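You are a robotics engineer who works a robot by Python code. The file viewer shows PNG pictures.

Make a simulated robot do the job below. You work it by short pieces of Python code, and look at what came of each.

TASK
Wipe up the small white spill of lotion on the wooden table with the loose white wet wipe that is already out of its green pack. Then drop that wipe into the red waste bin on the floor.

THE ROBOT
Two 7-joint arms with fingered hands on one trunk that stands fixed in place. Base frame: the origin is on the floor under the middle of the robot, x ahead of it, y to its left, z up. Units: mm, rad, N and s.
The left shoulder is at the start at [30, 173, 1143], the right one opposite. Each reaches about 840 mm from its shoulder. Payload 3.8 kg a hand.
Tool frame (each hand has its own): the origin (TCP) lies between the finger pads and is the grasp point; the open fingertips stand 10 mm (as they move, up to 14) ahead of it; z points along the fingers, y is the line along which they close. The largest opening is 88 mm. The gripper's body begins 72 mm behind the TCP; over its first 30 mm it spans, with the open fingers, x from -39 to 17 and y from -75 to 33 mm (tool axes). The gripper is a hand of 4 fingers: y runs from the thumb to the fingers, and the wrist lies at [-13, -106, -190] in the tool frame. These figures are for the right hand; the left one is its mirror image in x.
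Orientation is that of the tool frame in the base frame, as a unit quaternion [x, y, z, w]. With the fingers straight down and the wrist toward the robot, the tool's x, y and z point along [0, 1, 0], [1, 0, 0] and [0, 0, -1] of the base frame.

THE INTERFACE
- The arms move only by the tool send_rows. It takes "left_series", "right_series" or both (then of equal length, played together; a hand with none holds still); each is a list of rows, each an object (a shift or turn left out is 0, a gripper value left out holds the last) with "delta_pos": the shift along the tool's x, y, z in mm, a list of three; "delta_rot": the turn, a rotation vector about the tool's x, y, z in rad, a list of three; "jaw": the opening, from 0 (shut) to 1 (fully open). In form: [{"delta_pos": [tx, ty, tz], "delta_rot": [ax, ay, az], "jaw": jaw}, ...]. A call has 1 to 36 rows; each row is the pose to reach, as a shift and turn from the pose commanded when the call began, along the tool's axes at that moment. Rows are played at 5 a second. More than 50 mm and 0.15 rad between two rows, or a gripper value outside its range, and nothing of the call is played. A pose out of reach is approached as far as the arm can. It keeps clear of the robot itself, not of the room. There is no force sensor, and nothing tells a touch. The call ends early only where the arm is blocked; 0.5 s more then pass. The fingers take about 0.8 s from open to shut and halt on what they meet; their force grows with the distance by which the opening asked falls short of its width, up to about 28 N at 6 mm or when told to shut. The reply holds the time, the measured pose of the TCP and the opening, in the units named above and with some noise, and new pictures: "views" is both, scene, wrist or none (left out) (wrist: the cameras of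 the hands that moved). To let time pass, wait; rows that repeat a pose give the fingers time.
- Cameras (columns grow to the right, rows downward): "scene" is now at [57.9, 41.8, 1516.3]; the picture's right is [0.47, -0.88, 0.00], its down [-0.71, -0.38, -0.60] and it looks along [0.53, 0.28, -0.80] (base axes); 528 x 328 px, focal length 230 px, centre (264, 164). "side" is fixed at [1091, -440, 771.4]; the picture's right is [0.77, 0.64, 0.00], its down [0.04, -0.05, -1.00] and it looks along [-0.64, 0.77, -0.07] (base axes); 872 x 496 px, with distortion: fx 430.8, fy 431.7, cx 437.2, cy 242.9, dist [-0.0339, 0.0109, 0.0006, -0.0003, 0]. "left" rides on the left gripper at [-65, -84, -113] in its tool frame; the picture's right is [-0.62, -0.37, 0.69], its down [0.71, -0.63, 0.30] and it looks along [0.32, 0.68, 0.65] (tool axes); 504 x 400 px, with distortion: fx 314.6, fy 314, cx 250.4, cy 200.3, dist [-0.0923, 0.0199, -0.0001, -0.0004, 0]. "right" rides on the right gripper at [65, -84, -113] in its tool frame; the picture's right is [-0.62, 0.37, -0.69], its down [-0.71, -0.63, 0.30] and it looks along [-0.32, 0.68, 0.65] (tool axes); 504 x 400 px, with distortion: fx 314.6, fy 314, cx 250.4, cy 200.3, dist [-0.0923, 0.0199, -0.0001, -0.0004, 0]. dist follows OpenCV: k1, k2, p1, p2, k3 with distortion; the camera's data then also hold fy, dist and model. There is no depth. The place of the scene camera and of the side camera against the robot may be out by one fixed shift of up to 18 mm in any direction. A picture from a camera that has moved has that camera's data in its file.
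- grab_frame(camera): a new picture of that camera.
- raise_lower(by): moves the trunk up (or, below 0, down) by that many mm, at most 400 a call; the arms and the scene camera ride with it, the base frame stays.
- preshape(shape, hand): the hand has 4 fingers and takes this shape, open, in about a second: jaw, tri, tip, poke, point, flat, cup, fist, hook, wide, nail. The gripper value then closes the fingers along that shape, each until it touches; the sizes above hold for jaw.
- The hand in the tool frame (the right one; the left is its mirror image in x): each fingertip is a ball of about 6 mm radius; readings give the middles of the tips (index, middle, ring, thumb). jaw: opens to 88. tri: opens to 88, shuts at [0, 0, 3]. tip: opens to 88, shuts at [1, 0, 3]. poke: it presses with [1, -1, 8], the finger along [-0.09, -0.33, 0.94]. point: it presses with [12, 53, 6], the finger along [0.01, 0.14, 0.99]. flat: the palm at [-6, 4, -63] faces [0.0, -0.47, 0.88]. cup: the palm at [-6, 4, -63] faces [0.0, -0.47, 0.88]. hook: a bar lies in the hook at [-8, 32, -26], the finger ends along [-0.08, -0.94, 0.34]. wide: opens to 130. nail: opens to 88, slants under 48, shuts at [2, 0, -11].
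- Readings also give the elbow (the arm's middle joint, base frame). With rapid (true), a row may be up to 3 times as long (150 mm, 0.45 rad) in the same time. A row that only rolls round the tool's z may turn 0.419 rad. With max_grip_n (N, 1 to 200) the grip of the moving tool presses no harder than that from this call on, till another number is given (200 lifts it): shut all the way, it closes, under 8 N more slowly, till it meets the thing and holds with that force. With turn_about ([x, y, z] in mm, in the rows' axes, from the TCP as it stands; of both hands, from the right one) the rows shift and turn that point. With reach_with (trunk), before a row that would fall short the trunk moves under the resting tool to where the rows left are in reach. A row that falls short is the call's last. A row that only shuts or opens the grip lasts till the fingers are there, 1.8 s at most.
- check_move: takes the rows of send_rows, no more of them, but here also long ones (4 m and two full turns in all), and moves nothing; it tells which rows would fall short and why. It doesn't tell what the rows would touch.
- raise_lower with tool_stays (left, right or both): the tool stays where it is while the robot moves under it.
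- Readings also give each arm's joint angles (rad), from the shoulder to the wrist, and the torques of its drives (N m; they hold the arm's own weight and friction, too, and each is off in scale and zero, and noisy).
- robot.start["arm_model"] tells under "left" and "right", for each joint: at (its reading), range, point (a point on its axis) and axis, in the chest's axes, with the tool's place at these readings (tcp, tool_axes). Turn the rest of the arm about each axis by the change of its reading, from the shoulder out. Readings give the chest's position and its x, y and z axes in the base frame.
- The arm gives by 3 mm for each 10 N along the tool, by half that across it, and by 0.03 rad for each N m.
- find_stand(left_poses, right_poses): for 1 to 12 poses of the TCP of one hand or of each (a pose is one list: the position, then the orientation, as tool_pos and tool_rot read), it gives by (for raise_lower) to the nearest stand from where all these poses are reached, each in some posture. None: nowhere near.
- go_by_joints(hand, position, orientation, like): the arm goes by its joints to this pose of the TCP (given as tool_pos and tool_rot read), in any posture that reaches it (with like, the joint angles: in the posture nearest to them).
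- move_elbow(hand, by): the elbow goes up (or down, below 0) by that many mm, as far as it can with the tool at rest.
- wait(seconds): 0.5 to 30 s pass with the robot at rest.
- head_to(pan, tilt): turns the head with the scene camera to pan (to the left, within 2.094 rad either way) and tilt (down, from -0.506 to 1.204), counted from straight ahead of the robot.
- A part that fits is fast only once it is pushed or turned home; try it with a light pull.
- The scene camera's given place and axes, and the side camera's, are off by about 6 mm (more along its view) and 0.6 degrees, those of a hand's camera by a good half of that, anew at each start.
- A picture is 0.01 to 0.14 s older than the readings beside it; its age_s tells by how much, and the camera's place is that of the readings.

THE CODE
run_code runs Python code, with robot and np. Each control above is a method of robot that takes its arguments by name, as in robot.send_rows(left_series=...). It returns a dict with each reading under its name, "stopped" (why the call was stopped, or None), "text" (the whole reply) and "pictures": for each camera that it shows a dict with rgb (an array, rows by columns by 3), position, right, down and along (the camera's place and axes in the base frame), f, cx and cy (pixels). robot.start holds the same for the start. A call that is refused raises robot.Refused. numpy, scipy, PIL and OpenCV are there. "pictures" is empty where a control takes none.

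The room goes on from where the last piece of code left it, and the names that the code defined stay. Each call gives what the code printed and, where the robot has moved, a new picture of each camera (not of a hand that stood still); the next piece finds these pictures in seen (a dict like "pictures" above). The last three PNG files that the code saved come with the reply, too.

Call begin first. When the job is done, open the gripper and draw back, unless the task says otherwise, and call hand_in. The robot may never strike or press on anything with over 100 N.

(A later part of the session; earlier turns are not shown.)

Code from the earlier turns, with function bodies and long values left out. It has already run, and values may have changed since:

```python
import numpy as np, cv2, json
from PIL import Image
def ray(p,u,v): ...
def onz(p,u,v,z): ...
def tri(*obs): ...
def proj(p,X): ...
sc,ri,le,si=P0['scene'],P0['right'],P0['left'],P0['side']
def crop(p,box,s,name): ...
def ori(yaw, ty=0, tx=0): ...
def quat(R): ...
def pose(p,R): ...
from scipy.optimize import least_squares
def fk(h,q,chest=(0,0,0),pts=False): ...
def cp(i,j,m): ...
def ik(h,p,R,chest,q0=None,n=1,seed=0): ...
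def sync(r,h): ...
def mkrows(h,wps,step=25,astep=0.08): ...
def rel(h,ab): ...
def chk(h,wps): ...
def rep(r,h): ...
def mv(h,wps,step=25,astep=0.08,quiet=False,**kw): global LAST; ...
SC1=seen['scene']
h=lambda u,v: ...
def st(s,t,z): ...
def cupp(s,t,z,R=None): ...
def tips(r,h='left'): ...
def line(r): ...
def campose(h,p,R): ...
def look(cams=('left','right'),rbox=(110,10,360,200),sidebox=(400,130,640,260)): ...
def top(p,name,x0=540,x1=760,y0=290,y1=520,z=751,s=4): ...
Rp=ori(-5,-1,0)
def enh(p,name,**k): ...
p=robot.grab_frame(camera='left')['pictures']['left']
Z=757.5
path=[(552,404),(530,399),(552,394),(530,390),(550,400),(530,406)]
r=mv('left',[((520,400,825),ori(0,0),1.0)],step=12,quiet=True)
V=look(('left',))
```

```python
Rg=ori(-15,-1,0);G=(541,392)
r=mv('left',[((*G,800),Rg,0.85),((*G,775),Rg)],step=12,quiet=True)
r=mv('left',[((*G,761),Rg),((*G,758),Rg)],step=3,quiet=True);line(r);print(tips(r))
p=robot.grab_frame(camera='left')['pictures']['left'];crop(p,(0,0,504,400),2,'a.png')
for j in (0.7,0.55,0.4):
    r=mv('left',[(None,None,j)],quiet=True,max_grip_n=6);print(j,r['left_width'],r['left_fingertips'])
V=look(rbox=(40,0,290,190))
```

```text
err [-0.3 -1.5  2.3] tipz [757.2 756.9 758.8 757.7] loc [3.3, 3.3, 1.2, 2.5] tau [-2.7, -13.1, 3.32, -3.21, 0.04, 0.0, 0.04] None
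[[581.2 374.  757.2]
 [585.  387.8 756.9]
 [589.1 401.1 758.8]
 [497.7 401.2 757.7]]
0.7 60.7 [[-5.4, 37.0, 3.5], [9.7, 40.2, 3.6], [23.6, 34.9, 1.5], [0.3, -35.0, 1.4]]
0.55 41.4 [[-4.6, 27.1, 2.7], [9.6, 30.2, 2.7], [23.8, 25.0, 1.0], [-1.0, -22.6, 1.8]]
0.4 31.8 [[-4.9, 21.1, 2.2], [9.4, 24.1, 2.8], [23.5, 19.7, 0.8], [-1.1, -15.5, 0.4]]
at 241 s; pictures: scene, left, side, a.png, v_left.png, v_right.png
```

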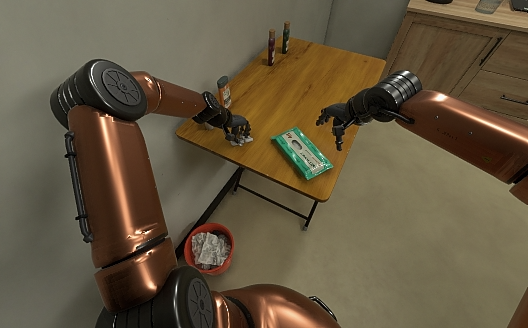

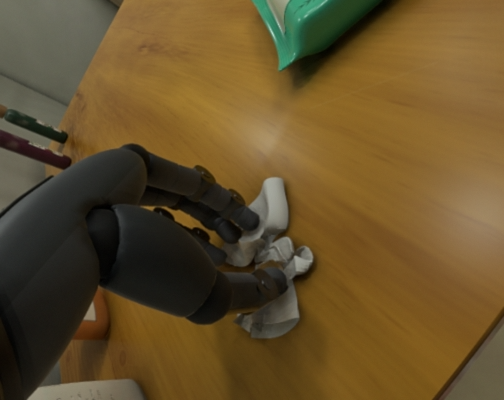

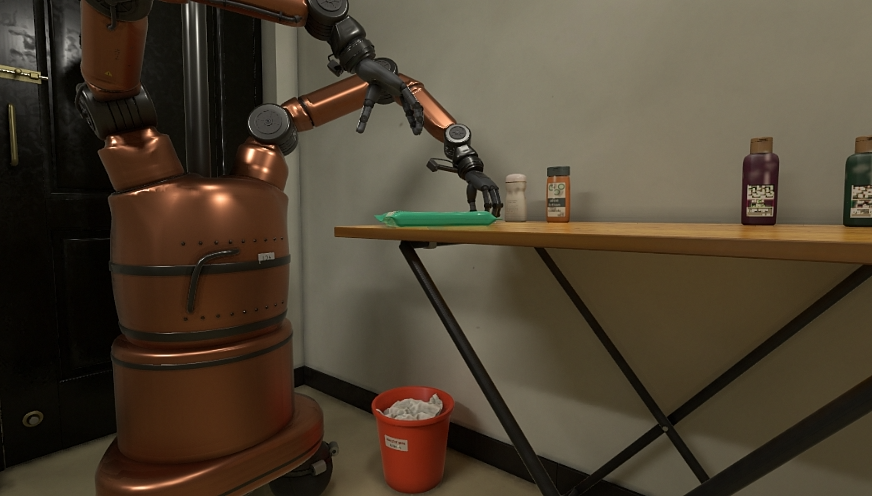

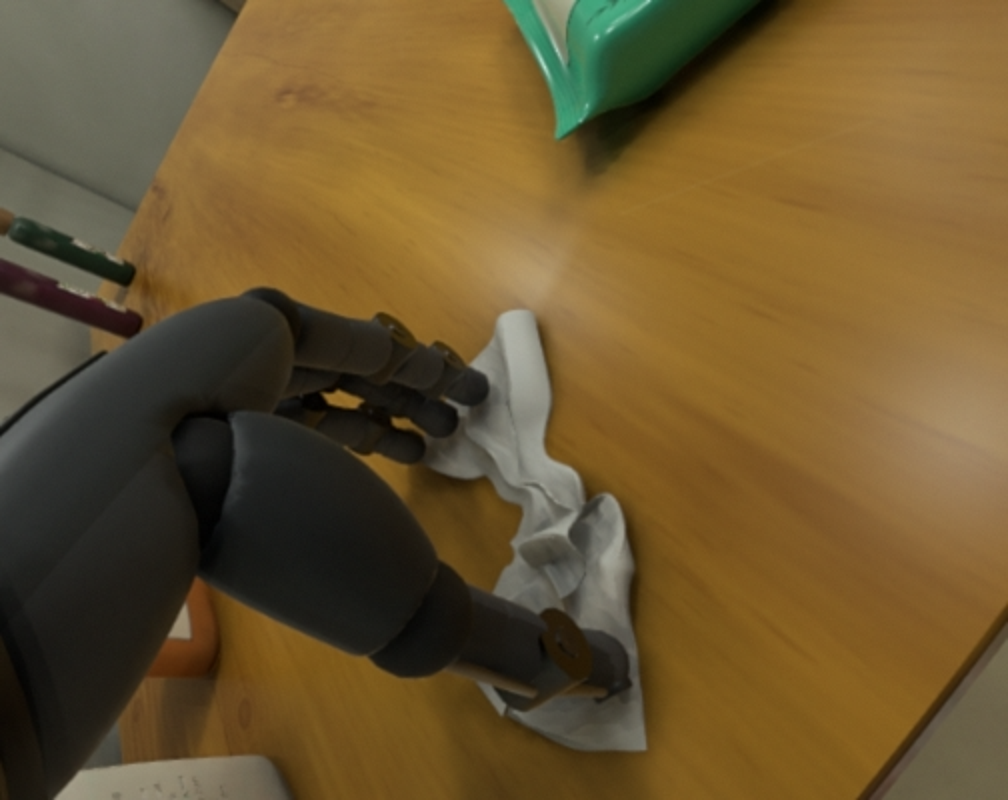

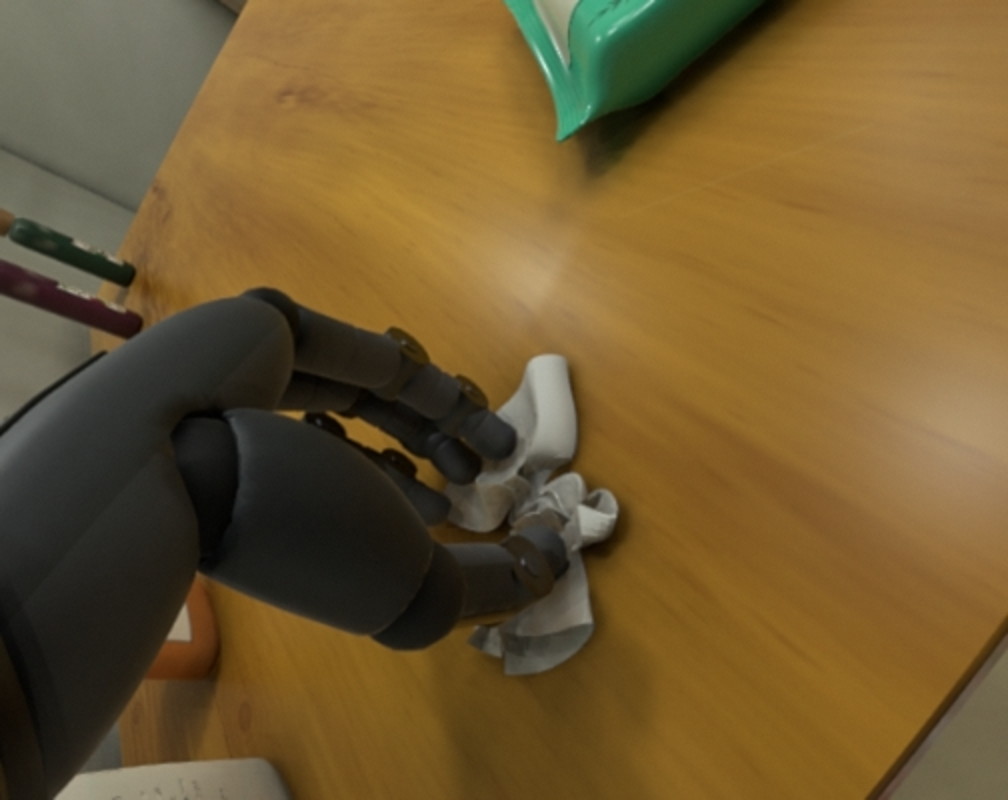

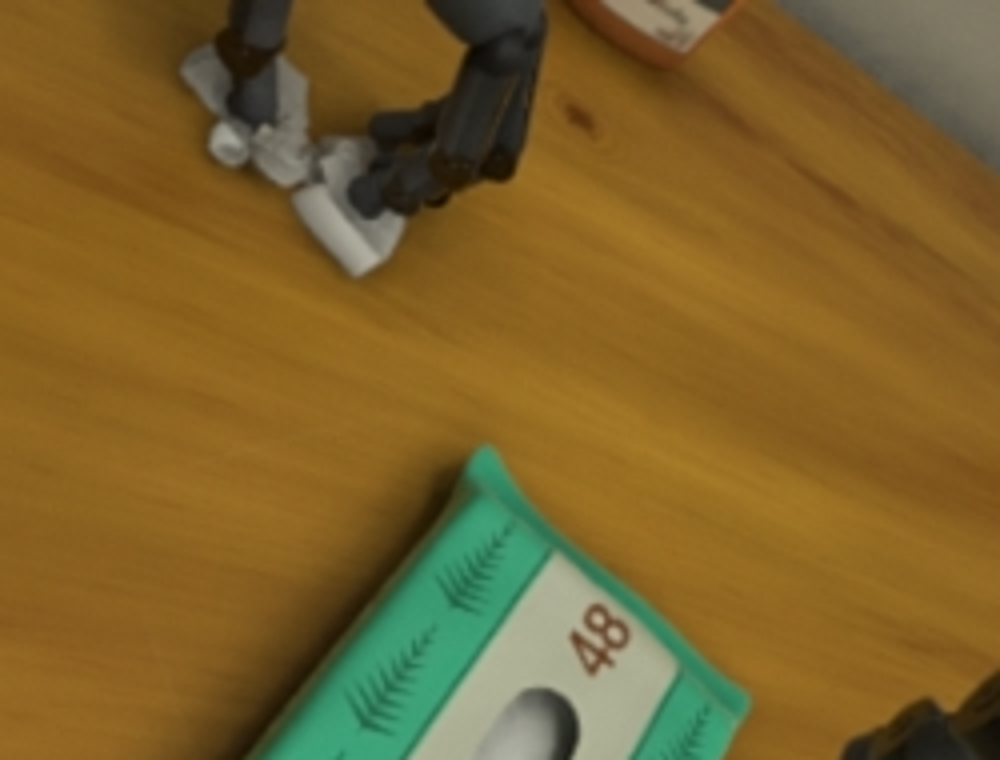

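```python
r=mv('left',[((*G,756.5),Rg)],quiet=True);line(r)
for j in (0.28,0.16):
    r=mv('left',[(None,None,j)],quiet=True,max_grip_n=6);print(j,r['left_width'],r['left_fingertips'])
p=robot.grab_frame(camera='left')['pictures']['left'];crop(p,(100,130,400,370),3,'a.png')
for j in (0.0,):
    r=mv('left',[(None,None,j)],quiet=True,max_grip_n=6);print(j,r['left_width'],r['left_fingertips'])
line(r)
V=look(rbox=(40,0,290,190))
```

```text
err [ 1.  -1.1  3.5] tipz [757.9 757.8 760.  758.3] loc [2.2, 2.1, -0.3, 1.7] tau [-3.08, -10.89, 2.26, -3.12, -0.18, 0.1, 0.05] None
0.28 23.5 [[-5.4, 16.2, 3.7], [8.9, 18.9, 1.9], [22.5, 14.7, -0.3], [-1.2, -10.1, 1.5]]
0.16 19.5 [[-5.0, 12.9, 1.6], [9.5, 15.6, 2.7], [23.6, 12.7, -0.2], [-0.1, -7.1, 0.2]]
0.0 16.1 [[-5.2, 11.3, 2.7], [8.9, 13.7, 2.5], [24.3, 9.6, 0.2], [-1.2, -5.9, -0.2]]
err [ 1.7 -1.9  2.6] tipz [756.5 756.5 758.5 759.3] loc [2.7, 2.5, 0.2, -0.2] tau [-2.41, -12.09, 2.15, -3.08, -0.16, 0.22, 0.03] None
at 245 s; pictures: scene, left, side, a.png, v_left.png, v_right.png
```

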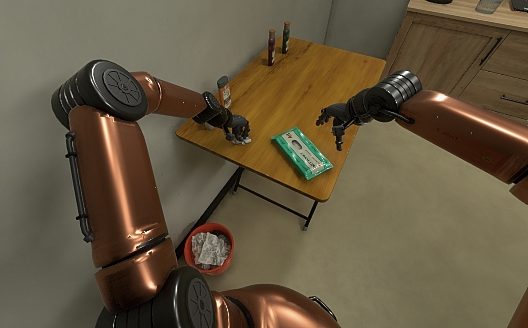

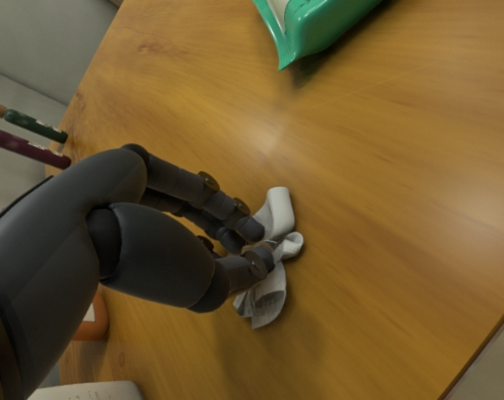

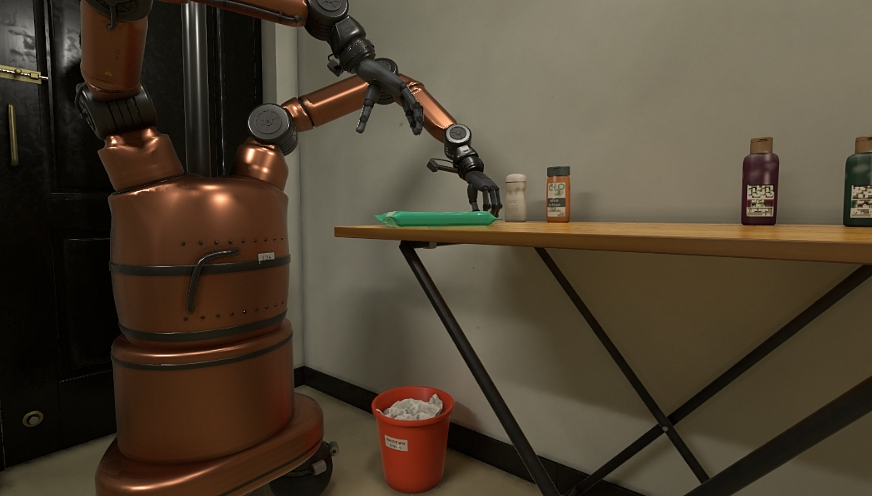

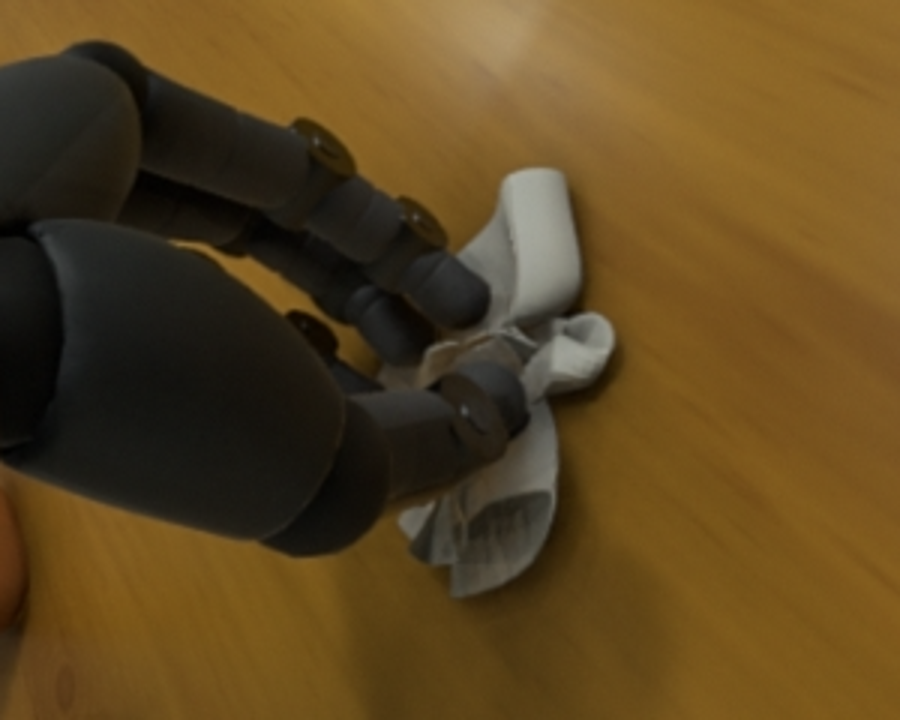

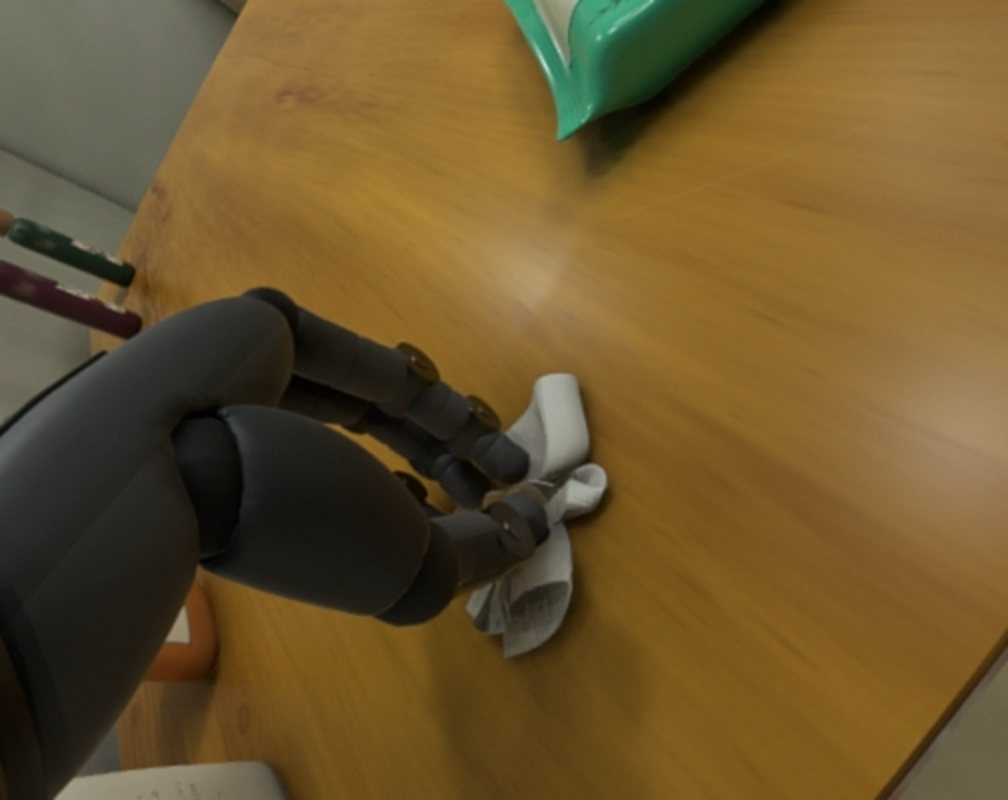

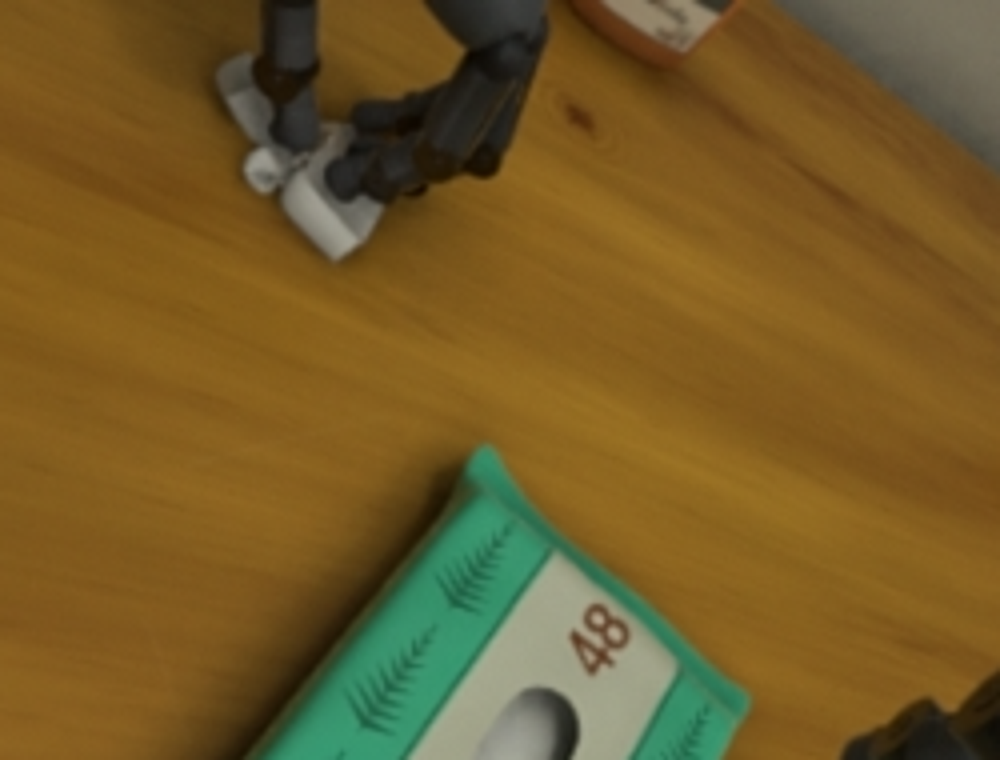

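```python
r=mv('left',[((*G,768),Rg)],step=2,quiet=True);line(r);print(r['left_width'],r['left_fingertips'])
p=robot.grab_frame(camera='left')['pictures']['left'];crop(p,(100,130,400,370),3,'a.png')
r=mv('left',[((*G,795),Rg)],step=5,quiet=True);line(r);print(r['left_width'],r['left_fingertips'])
V=look(('left','side'),sidebox=(420,160,560,250))
```

```text
err [-0.4 -1.2  1.1] tipz [767.  766.5 768.3 769. ] loc [2.2, 2.4, 0.4, 0.1] tau [-3.83, -14.41, 3.8, -4.39, 0.1, -0.1, 0.11] None
10.2 [[-5.5, 8.5, 2.2], [9.5, 11.1, 2.4], [22.9, 6.5, 0.4], [-1.0, -4.3, 0.1]]
err [ 0.  -1.9  1.1] tipz [794.  793.5 795.3 796. ] loc [2.2, 2.4, 0.4, 0.1] tau [-3.65, -14.13, 3.77, -4.71, 0.11, -0.14, 0.1] None
10.2 [[-5.5, 8.5, 2.2], [9.5, 11.1, 2.4], [22.9, 6.5, 0.4], [-1.0, -4.3, 0.1]]
at 249 s; pictures: scene, left, side, a.png, v_left.png, v_side.png
```

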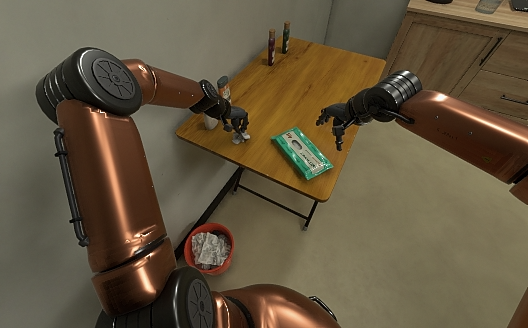

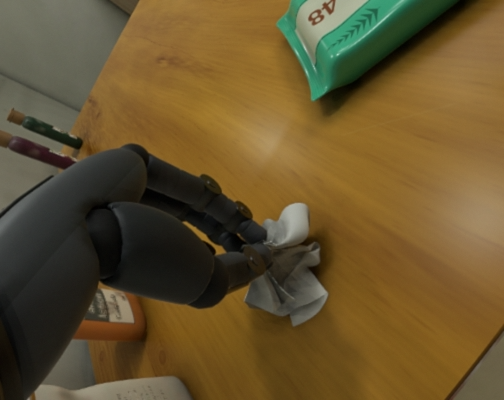

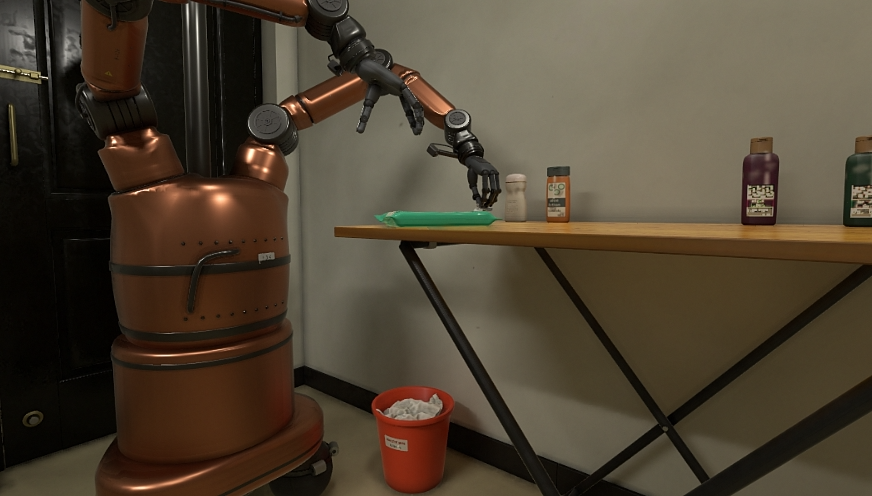

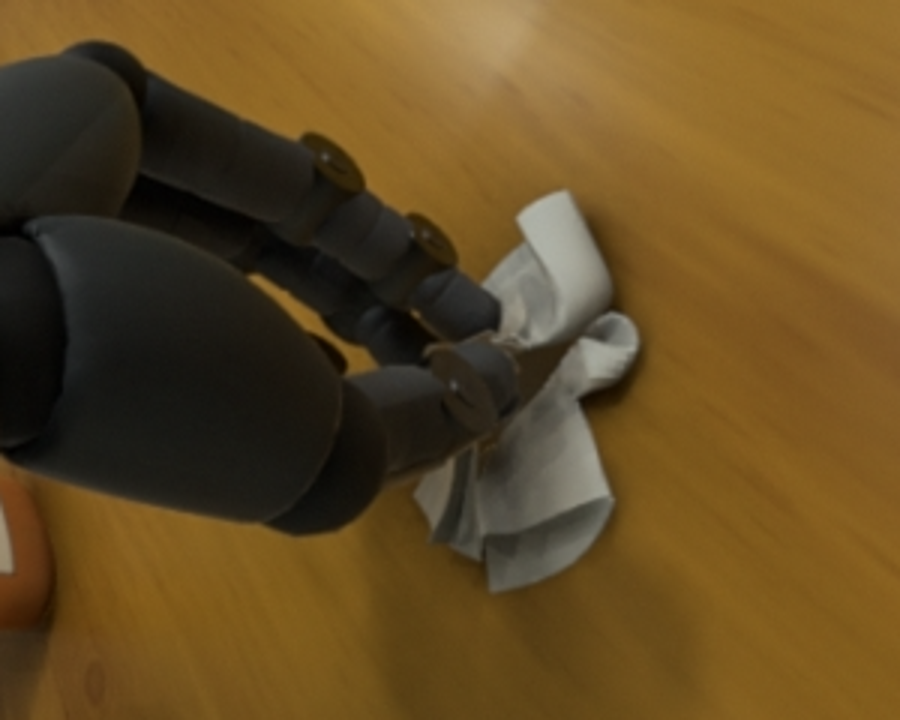

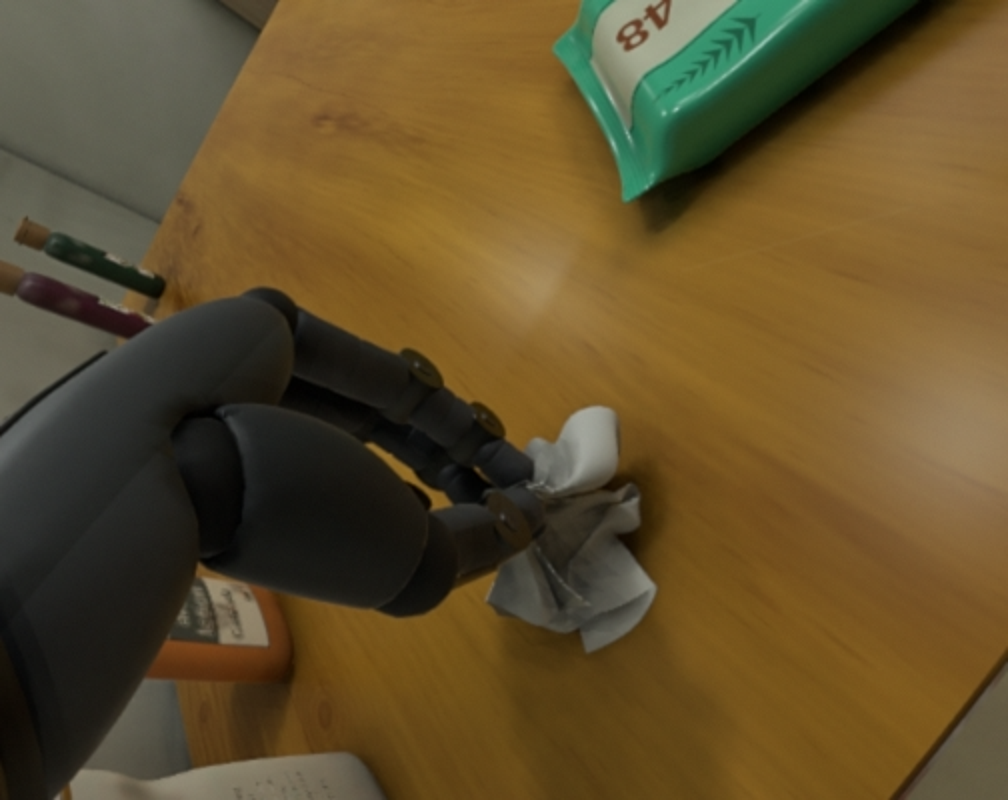

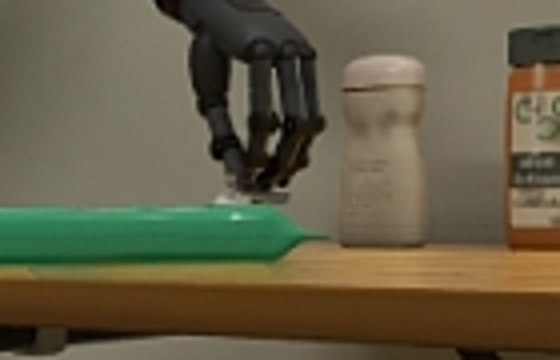

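```python
r=mv('left',[((541,392,850),Rg)],step=8,quiet=True);print(r['left_width'],r['left_fingertips'])
V=look(('left','side'),sidebox=(420,140,560,250));enh(V['left'],'a.png',x0=470,x1=700,y0=310,y1=490,s=3)
r=mv('left',[((570,430,900),ori(10,0))],step=10,quiet=True);print(r['left_width'],r['left_fingertips'])
V2=look(('left','right'),rbox=(40,0,290,190));enh(V2['left'],'b.png',x0=470,x1=700,y0=310,y1=490,s=3);enh(V2['right'],'c.png',x0=470,x1=700,y0=310,y1=490,s=3)
Image.fromarray(np.vstack([np.array(Image.open(f)) for f in ('a.png','b.png')])).save('d.png')
```

```text
10.2 [[-5.5, 8.5, 2.2], [9.5, 11.1, 2.4], [22.9, 6.5, 0.4], [-1.0, -4.3, 0.1]]
10.2 [[-5.0, 8.2, 1.4], [9.5, 11.1, 2.4], [22.9, 6.5, 0.4], [-1.0, -4.3, 0.1]]
at 255 s; pictures: scene, left, side, b.png, c.png, d.png
```

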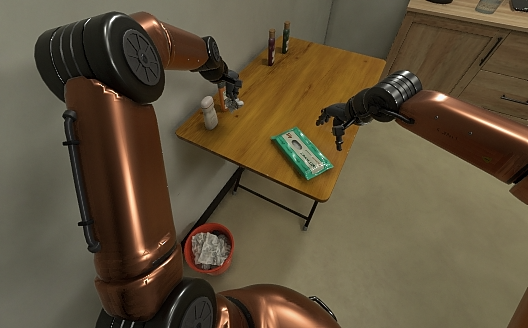

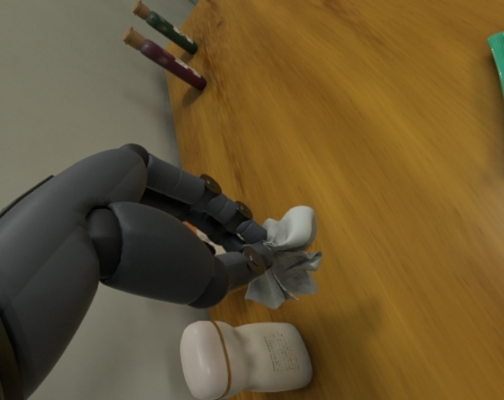

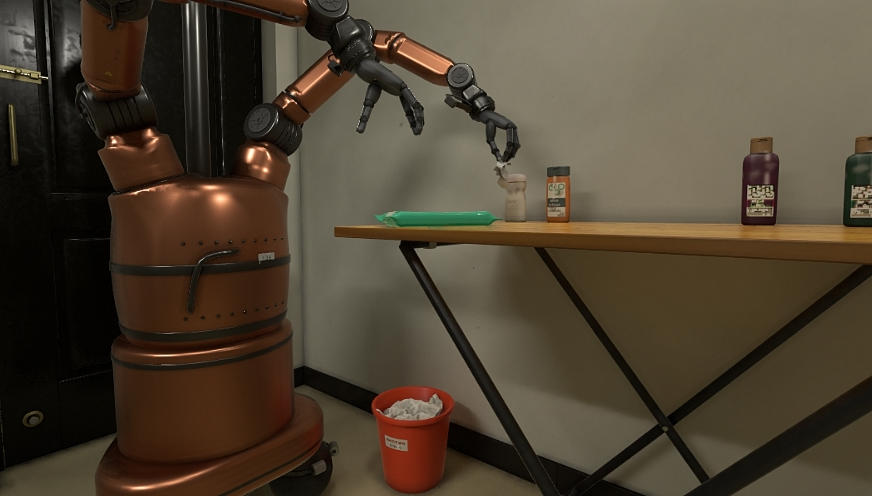

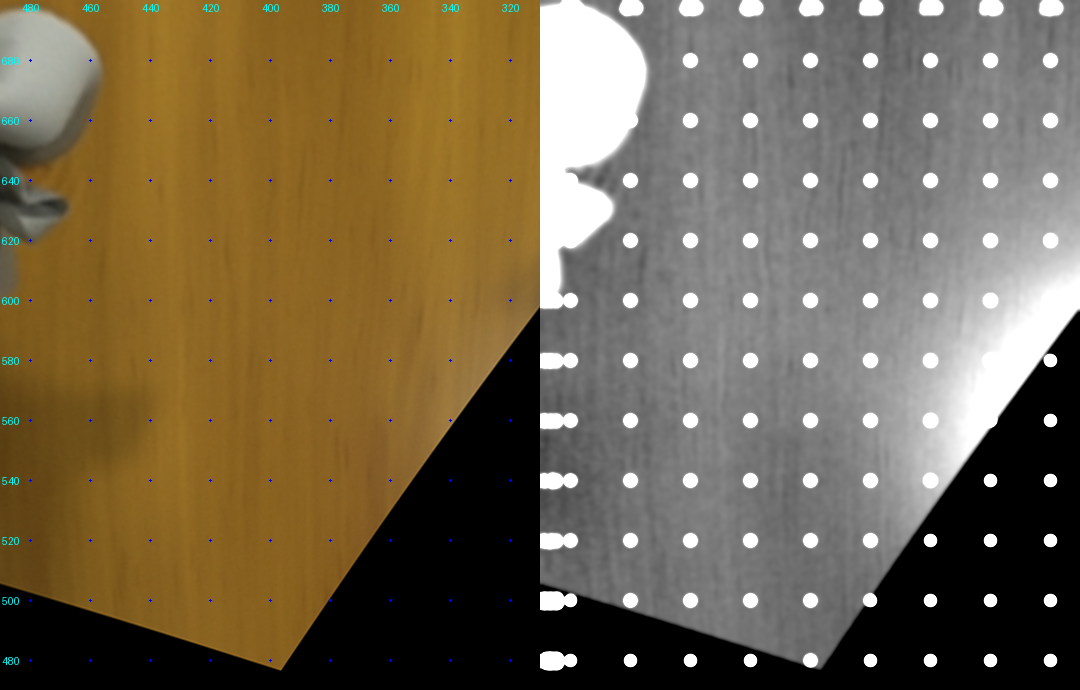

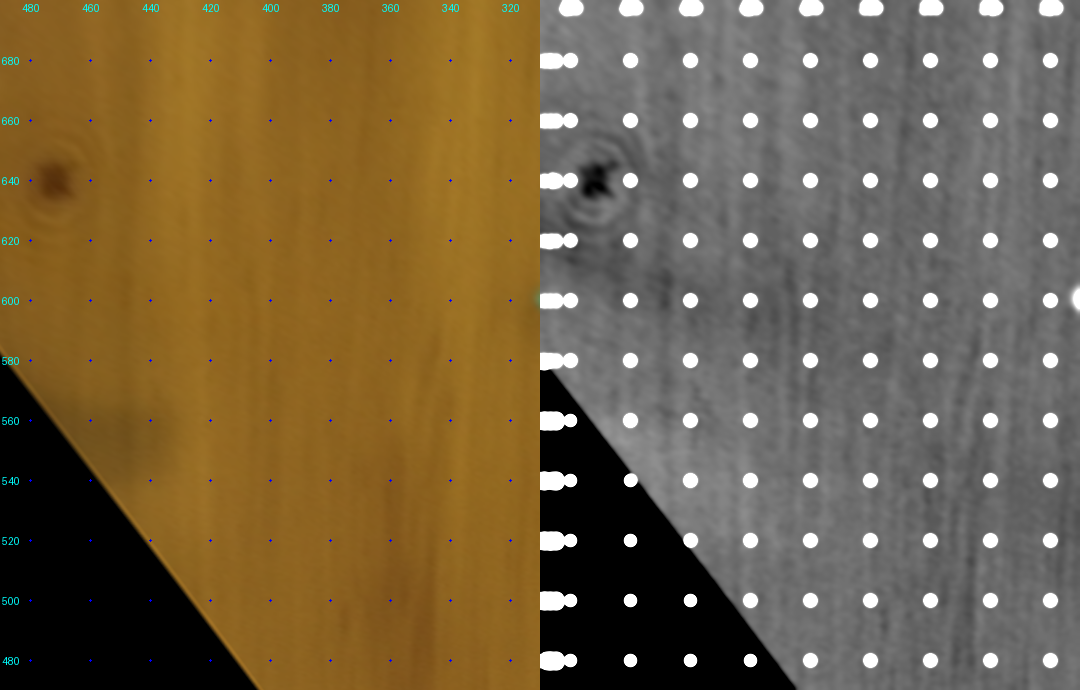

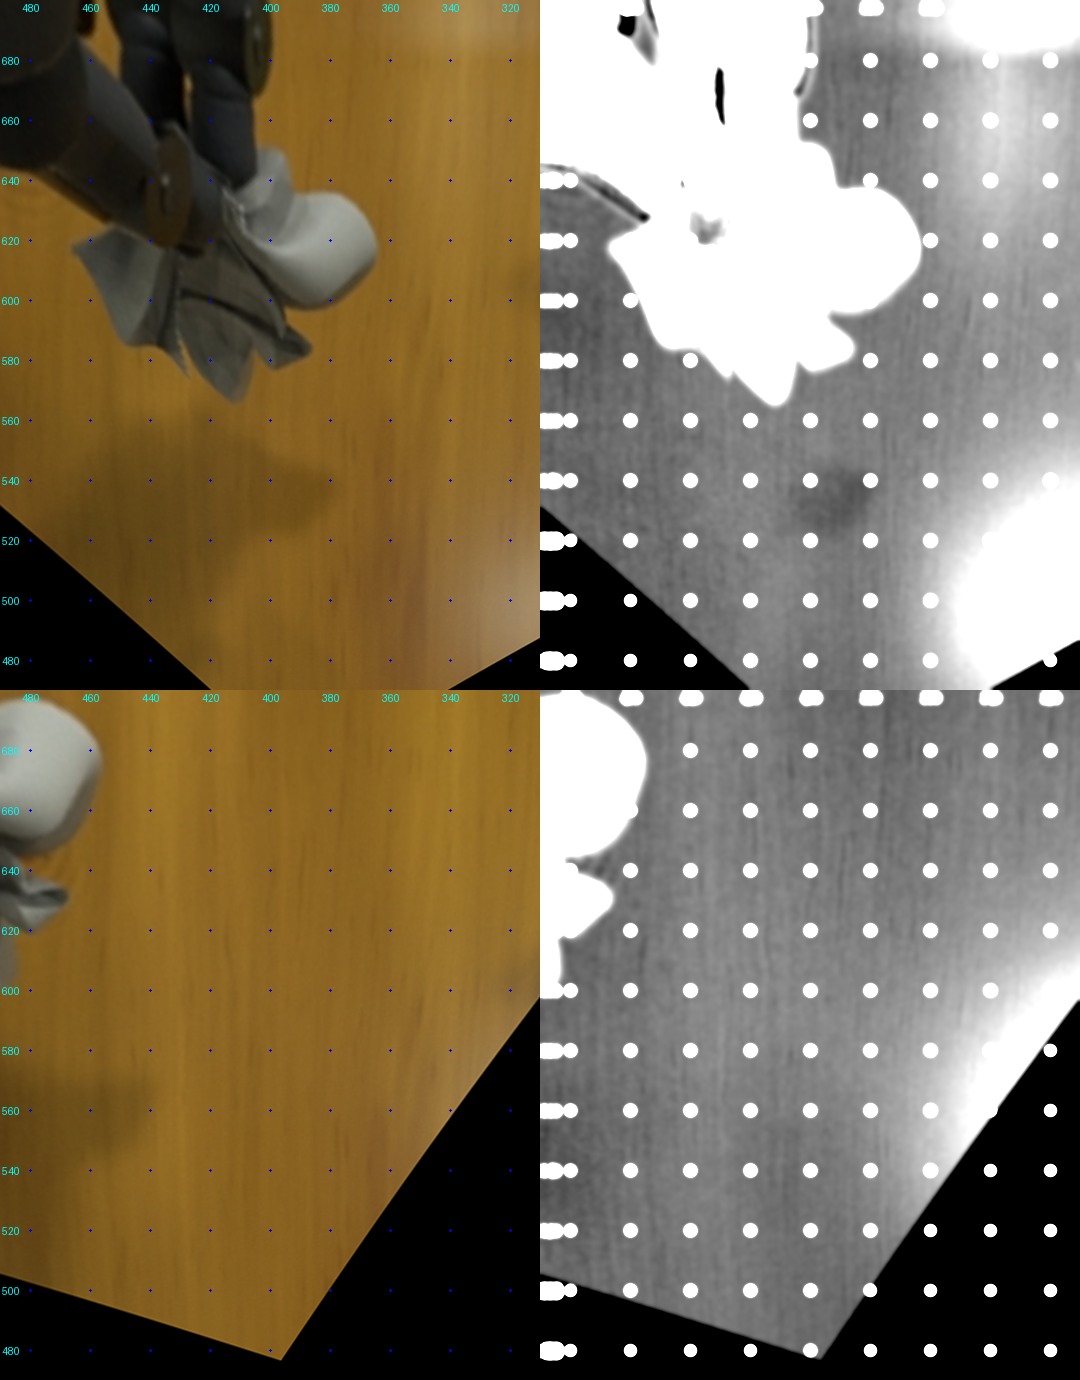

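```python
crop(SC1,(170,210,250,290),10,'a.png');crop(le,(420,260,504,400),6,'b.png');crop(si,(350,370,480,496),6,'c.png')
W=[np.array(c) for c in ((739,182,751),(811,138,751),(898,277,751),(825,321,751),(634,392,752))]
print(proj(SC1,W).round(1),proj(sc,W).round(1))
obs=[(sc,(308.2,152.7),W[0]),(sc,(323.7,145.5),W[1]),(sc,(302.5,124),W[2]),(sc,(288,130),W[3]),(sc,(255,151),W[4])]
def shifted(p,d): q=dict(p);q['position']=p['position']+d;return q
s=least_squares(lambda d:np.r_[np.concatenate([proj(shifted(p,d),X)[0]-uv for p,uv,X in obs]),0.02*d],np.zeros(3));print(s.x,s.fun.round(1));dsc=s.x
```

```text
[[315.  121.2]
 [331.8 113.8]
 [307.4  91.9]
 [291.4  98.2]
 [254.7 119.8]] [[309.  146.1]
 [324.  138.9]
 [302.8 117.4]
 [288.4 123.6]
 [255.8 144.8]]
[20.95886791  8.67395113 18.97102752] [ 0.2  0.1 -0.3 -0.  -0.2 -0.5 -0.1 -0.1  0.3  0.5  0.4  0.2  0.4]
at 255 s; pictures: a.png, b.png, c.png
```

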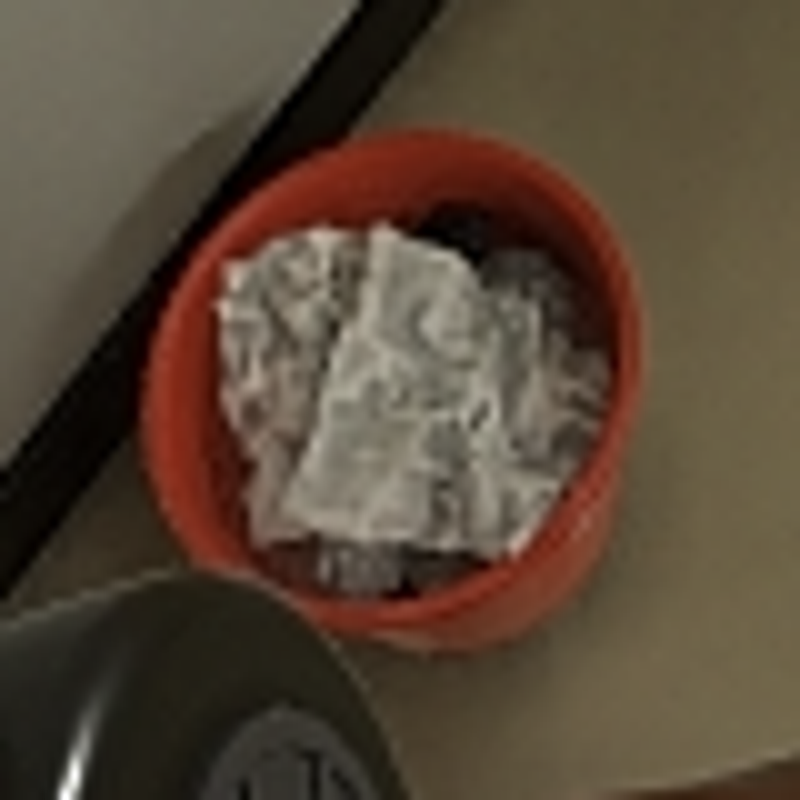

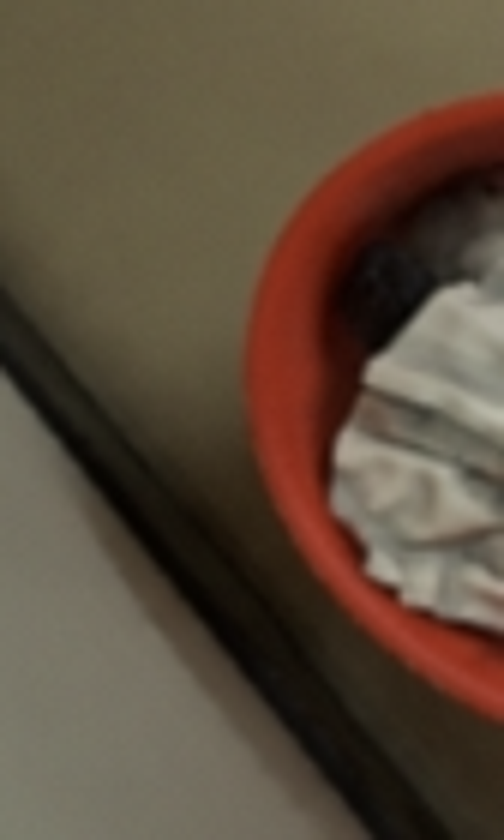

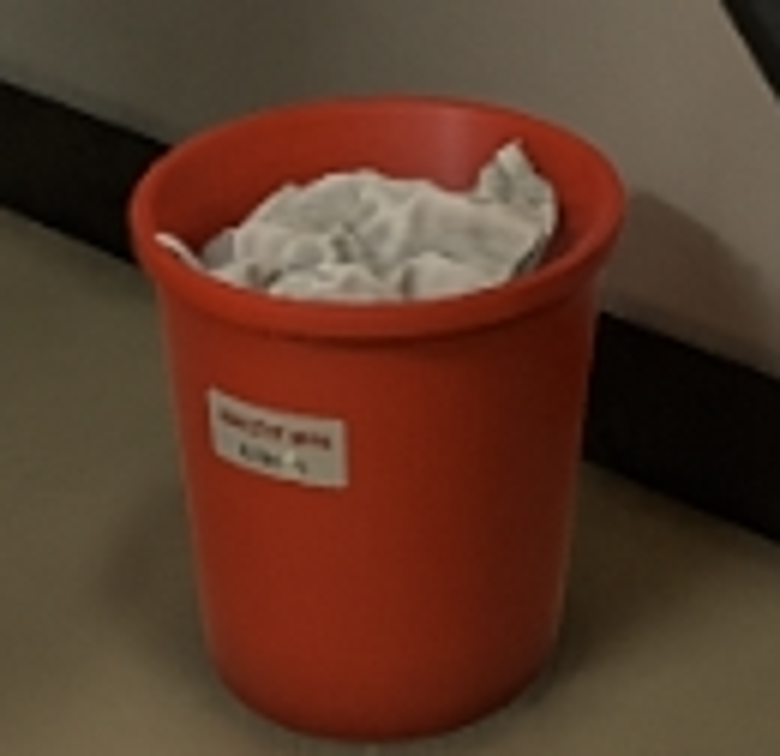

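```python
SCs=shifted(SC1,dsc)
o=[(SCs,170+u/10-.45,210+v/10-.45) for u,v in ((420,128),(560,175),(630,260),(645,370),(610,490),(520,590),(400,635),(175,545),(140,420),(185,270),(290,165))]
o+=[(le,420+u/6-.42,260+v/6-.42) for u,v in ((500,92),(400,135),(300,215),(245,360),(262,490),(340,615),(490,718))]
o2=[(si,350+u/6-.42,370+v/6-.42) for u,v in ((130,220),(220,130),(400,95),(560,128),(626,205),(560,290),(380,335),(210,305))]
def res(x,o): return [np.linalg.norm(onz(p,u,v,x[2])[:2]-x[:2])-x[3] for p,u,v in o]
s=least_squares(lambda x:res(x,o),[250,470,230,110]);print(s.x.round(1),np.round(s.fun,1))
s=least_squares(lambda x:np.r_[res(x,o),0.4*np.array(res(x,o2))],[250,470,230,110]);print(s.x.round(1),np.round(s.fun,1))
print('wall foot',onz(si,470,455,0).round(),onz(si,320,393,0).round(),onz(le,420+440/6,260+820/6,0).round(),onz(le,420,260+290/6,0).round(),onz(SCs,170+44,210,0).round())
print('table edge',[onz(le,u,v,750).round() for u,v in ((300,282),(400,185),(500,88))])
print('leg foot',onz(SCs,234,203,0).round(),onz(SCs,304,229,0).round())
```

```text
[264.5 455.7 228.9 125.4] [ -3.9  -7.8  -5.4  -4.6  -0.9   1.8   1.4   4.    2.8   0.6  -0.6   6.9
   4.6   5.8   4.7   3.   -1.6 -10.8]
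[265.2 457.2 221.7 125.9] [ -2.7  -7.3  -5.4  -5.1  -1.7   0.9   0.7   4.2   3.6   1.8   0.8   7.5
   4.9   5.6   4.1   2.3  -2.3 -11.3   0.4   0.2   1.8  -2.5  -5.1  -1.7
   3.    2. ]
wall foot [327. 649.   0.] [-451.  628.   -0.] [193. 646.   0.] [490. 648.   0.] [501. 649.   0.]
table edge [array([457., 611., 750.]), array([459., 408., 750.]), array([456., 243., 750.])]
leg foot [606. 561.   0.] [661.  80.   0.]
at 255 s; pictures: none, as the robot has not moved
```

```python
r=robot.wait(seconds=0.5);q=np.array(r['left_joint angles']);ch=np.array(r['chest position']);print(q,r['left_width'])
for yaw,tx in ((30,0),(50,0),(50,15),(10,0)):
    wps=[((420,400,900),ori(15)),((320,440,870),ori((15+yaw)/2+5,0,tx/2)),((275,455,750),ori(yaw,0,tx)),((265,457,600),ori(yaw,0,tx)),((265,457,480),ori(yaw,0,tx)),((265,457,400),ori(yaw,0,tx)),((265,457,340),ori(yaw,0,tx))]
    print(yaw,tx,chk('left',wps)[:260])
    qq=q.copy()
    for p,R in wps:
        e,qq=ik('left',np.array(p,float),R,ch,qq)[0];T,RR,P=fk('left',qq,ch,True)
        print('   ',p,round(e,1),qq.round(2),'elbow',P[3].round(),'wrist',P[5].round())
```

```text
[ 0.323  0.529 -0.159  1.449 -0.031  0.401 -0.349] 10.2
30 0 every row is in reach
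left fingertips at the last pose, as now bent (base frame): [[275.0, 455.0, 339.0], [270.0, 469.0, 339.0], [260.0, 479.0, 341.0], [262.0, 453.0, 341.0]]
    (420, 400, 900) 0.0 [ 0.18  0.12 -0.37  2.11 -0.19  0.12 -0.21] elbow [  99.  305. 1282.] wrist [ 314.  385. 1090.]
    (320, 440, 870) 0.0 [ 0.33 -0.01 -0.46  2.35 -0.03 -0.06 -0.4 ] elbow [  53.  306. 1289.] wrist [ 220.  402. 1060.]
    (275, 455, 750) 0.0 [ 0.74  0.35 -0.32  2.42 -0.48 -0.53 -0.04] elbow [ 127.  371. 1232.] wrist [177. 413. 940.]
    (265, 457, 600) 0.0 [ 0.88  0.88 -0.29  2.2  -0.44 -0.87 -0.1 ] elbow [ 195.  437. 1087.] wrist [167. 415. 790.]
    (265, 457, 480) 0.0 [ 0.96  1.26 -0.25  1.86 -0.41 -0.92 -0.09] elbow [205. 444. 966.] wrist [167. 415. 670.]
    (265, 457, 400) 0.0 [ 1.01  1.5  -0.24  1.56 -0.42 -0.86 -0.07] elbow [195. 431. 888.] wrist [167. 415. 590.]
    (265, 457, 340) 0.0 [ 1.06  1.69 -0.23  1.27 -0.45 -0.78 -0.03] elbow [179. 409. 829.] wrist [167. 415. 530.]
50 0 every row is in reach
left fingertips at the last pose, as now bent (base frame): [[274.0, 459.0, 339.0], [265.0, 470.0, 339.0], [252.0, 476.0, 341.0], [263.0, 452.0, 341.0]]
    (420, 400, 900) 0.0 [ 0.18  0.12 -0.37  2.11 -0.19  0.12 -0.21] elbow [  99.  305. 1282.] wrist [ 314.  385. 1090.]
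    (320, 440, 870) 0.0 [ 0.31 -0.01 -0.42  2.38  0.91 -0.19 -1.14] elbow [  54.  305. 1290.] wrist [ 228.  386. 1060.]
    (275, 455, 750) 0.0 [ 0.8   0.35 -0.12  2.47  0.18 -0.61 -0.3 ] elbow [ 127.  372. 1231.] wrist [197. 382. 940.]
    (265, 457, 600) 0.0 [ 0.96  0.89 -0.09  2.25  0.   -0.92 -0.2 ] elbow [ 183.  445. 1083.] wrist [187. 384. 790.]
    (265, 457, 480) 0.0 [ 1.02  1.26 -0.09  1.91 -0.04 -0.96 -0.18] elbow [194. 451. 962.] wrist [187. 384. 670.]
    (265, 457, 400) 0.0 [ 1.06  1.5  -0.09  1.6  -0.06 -0.9  -0.16] elbow [187. 435. 885.] wrist [187. 384. 590.]
    (265, 457, 340) 0.0 [ 1.08  1.69 -0.09  1.32 -0.08 -0.81 -0.15] elbow [175. 411. 828.] wrist [187. 384. 530.]
50 15 every row is in reach
left fingertips at the last pose, as now bent (base frame): [[274.0, 458.0, 337.0], [265.0, 469.0, 336.0], [252.0, 476.0, 339.0], [263.0, 452.0, 342.0]]
    (420, 400, 900) 0.0 [ 0.18  0.12 -0.37  2.11 -0.19  0.12 -0.21] elbow [  99.  305. 1282.] wrist [ 314.  385. 1090.]
    (320, 440, 870) 0.0 [ 0.2   0.02 -0.52  2.28 -1.09  0.2   0.88] elbow [  64.  306. 1288.] wrist [ 249.  401. 1072.]
    (275, 455, 750) 0.0 [ 0.13  0.47 -0.88  2.29 -0.78 -0.19  0.82] elbow [ 192.  314. 1237.] wrist [231. 422. 961.]
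    (265, 457, 600) 0.0 [ 0.36  1.02 -0.77  2.12 -0.53 -0.58  0.77] elbow [ 292.  339. 1089.] wrist [221. 424. 811.]
    (265, 457, 480) 0.0 [ 0.49  1.38 -0.69  1.82 -0.39 -0.63  0.78] elbow [304. 345. 967.] wrist [221. 424. 691.]
    (265, 457, 400) 0.0 [ 0.58  1.6  -0.66  1.53 -0.33 -0.58  0.79] elbow [287. 342. 891.] wrist [221. 424. 611.]
    (265, 457, 340) 0.0 [ 0.67  1.78 -0.65  1.25 -0.31 -0.49  0.8 ] elbow [260. 337. 835.] wrist [221. 424. 551.]
10 0 every row is in reach
left fingertips at the last pose, as now bent (base frame): [[274.0, 452.0, 339.0], [274.0, 466.0, 339.0], [268.0, 479.0, 341.0], [261.0, 454.0, 341.0]]
    (420, 400, 900) 0.0 [ 0.18  0.12 -0.37  2.11 -0.19  0.12 -0.21] elbow [  99.  305. 1282.] wrist [ 314.  385. 1090.]
    (320, 440, 870) 0.0 [ 0.34  0.01 -0.51  2.31  1.41  0.14 -2.01] elbow [  55.  309. 1288.] wrist [ 215.  420. 1060.]
    (275, 455, 750) 0.0 [ 0.54  0.42 -0.65  2.32  1.98  0.64 -2.83] elbow [ 154.  363. 1226.] wrist [168. 449. 940.]
    (265, 457, 600) 0.0 [ 0.64  1.   -0.66  2.11  2.28  1.01 -2.98] elbow [ 248.  401. 1072.] wrist [158. 451. 790.]
    (265, 457, 480) 0.0 [ 0.75  1.36 -0.59  1.78  2.41  1.04 -2.98] elbow [253. 405. 950.] wrist [158. 451. 670.]
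    (265, 457, 400) 0.0 [ 0.83  1.59 -0.56  1.47  2.44  0.98 -2.95] elbow [233. 397. 875.] wrist [158. 451. 590.]
    (265, 457, 340) 0.0 [ 0.92  1.77 -0.55  1.17  2.43  0.88 -2.89] elbow [204. 382. 818.] wrist [158. 451. 530.]
at 257 s; pictures: scene, side
```

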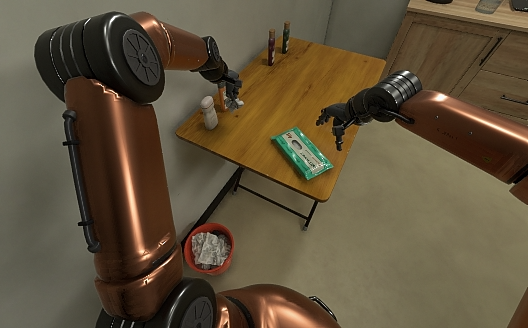

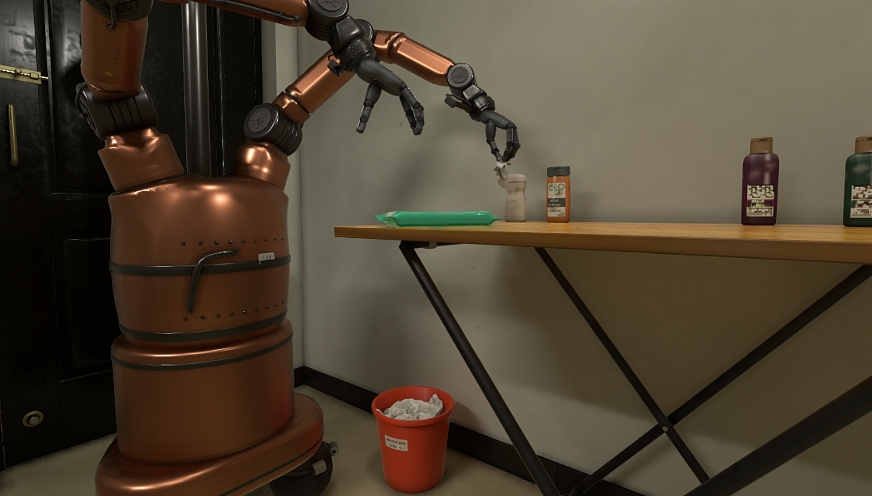

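```python
r=mv('left',[((490,430,890),ori(15))],step=10);print(r['left_fingertips'])
V=look(('left',));enh(V['left'],'a.png',x0=460,x1=720,y0=300,y1=510,s=3)
```

```text
left pos [490.4 428.8 890.4] err [ 0.4 -1.2  0.4] rot err [ 0.002 -0.001 -0.001] w 10.2 stopped None
   q [0.307, 0.326, -0.237, 1.822, -0.059, 0.204, -0.305] tau [-3.3, -10.31, 1.78, -5.88, -0.08, -0.35, 0.13] elbow [157.5, 320.7, 1251.6] chest [0.6, -0.5, 994.0]
[[-5.0, 8.2, 1.4], [9.5, 11.1, 2.4], [22.9, 6.5, 0.4], [-1.0, -4.3, 0.1]]
at 259 s; pictures: scene, left, side, v_left.png, a.png
```

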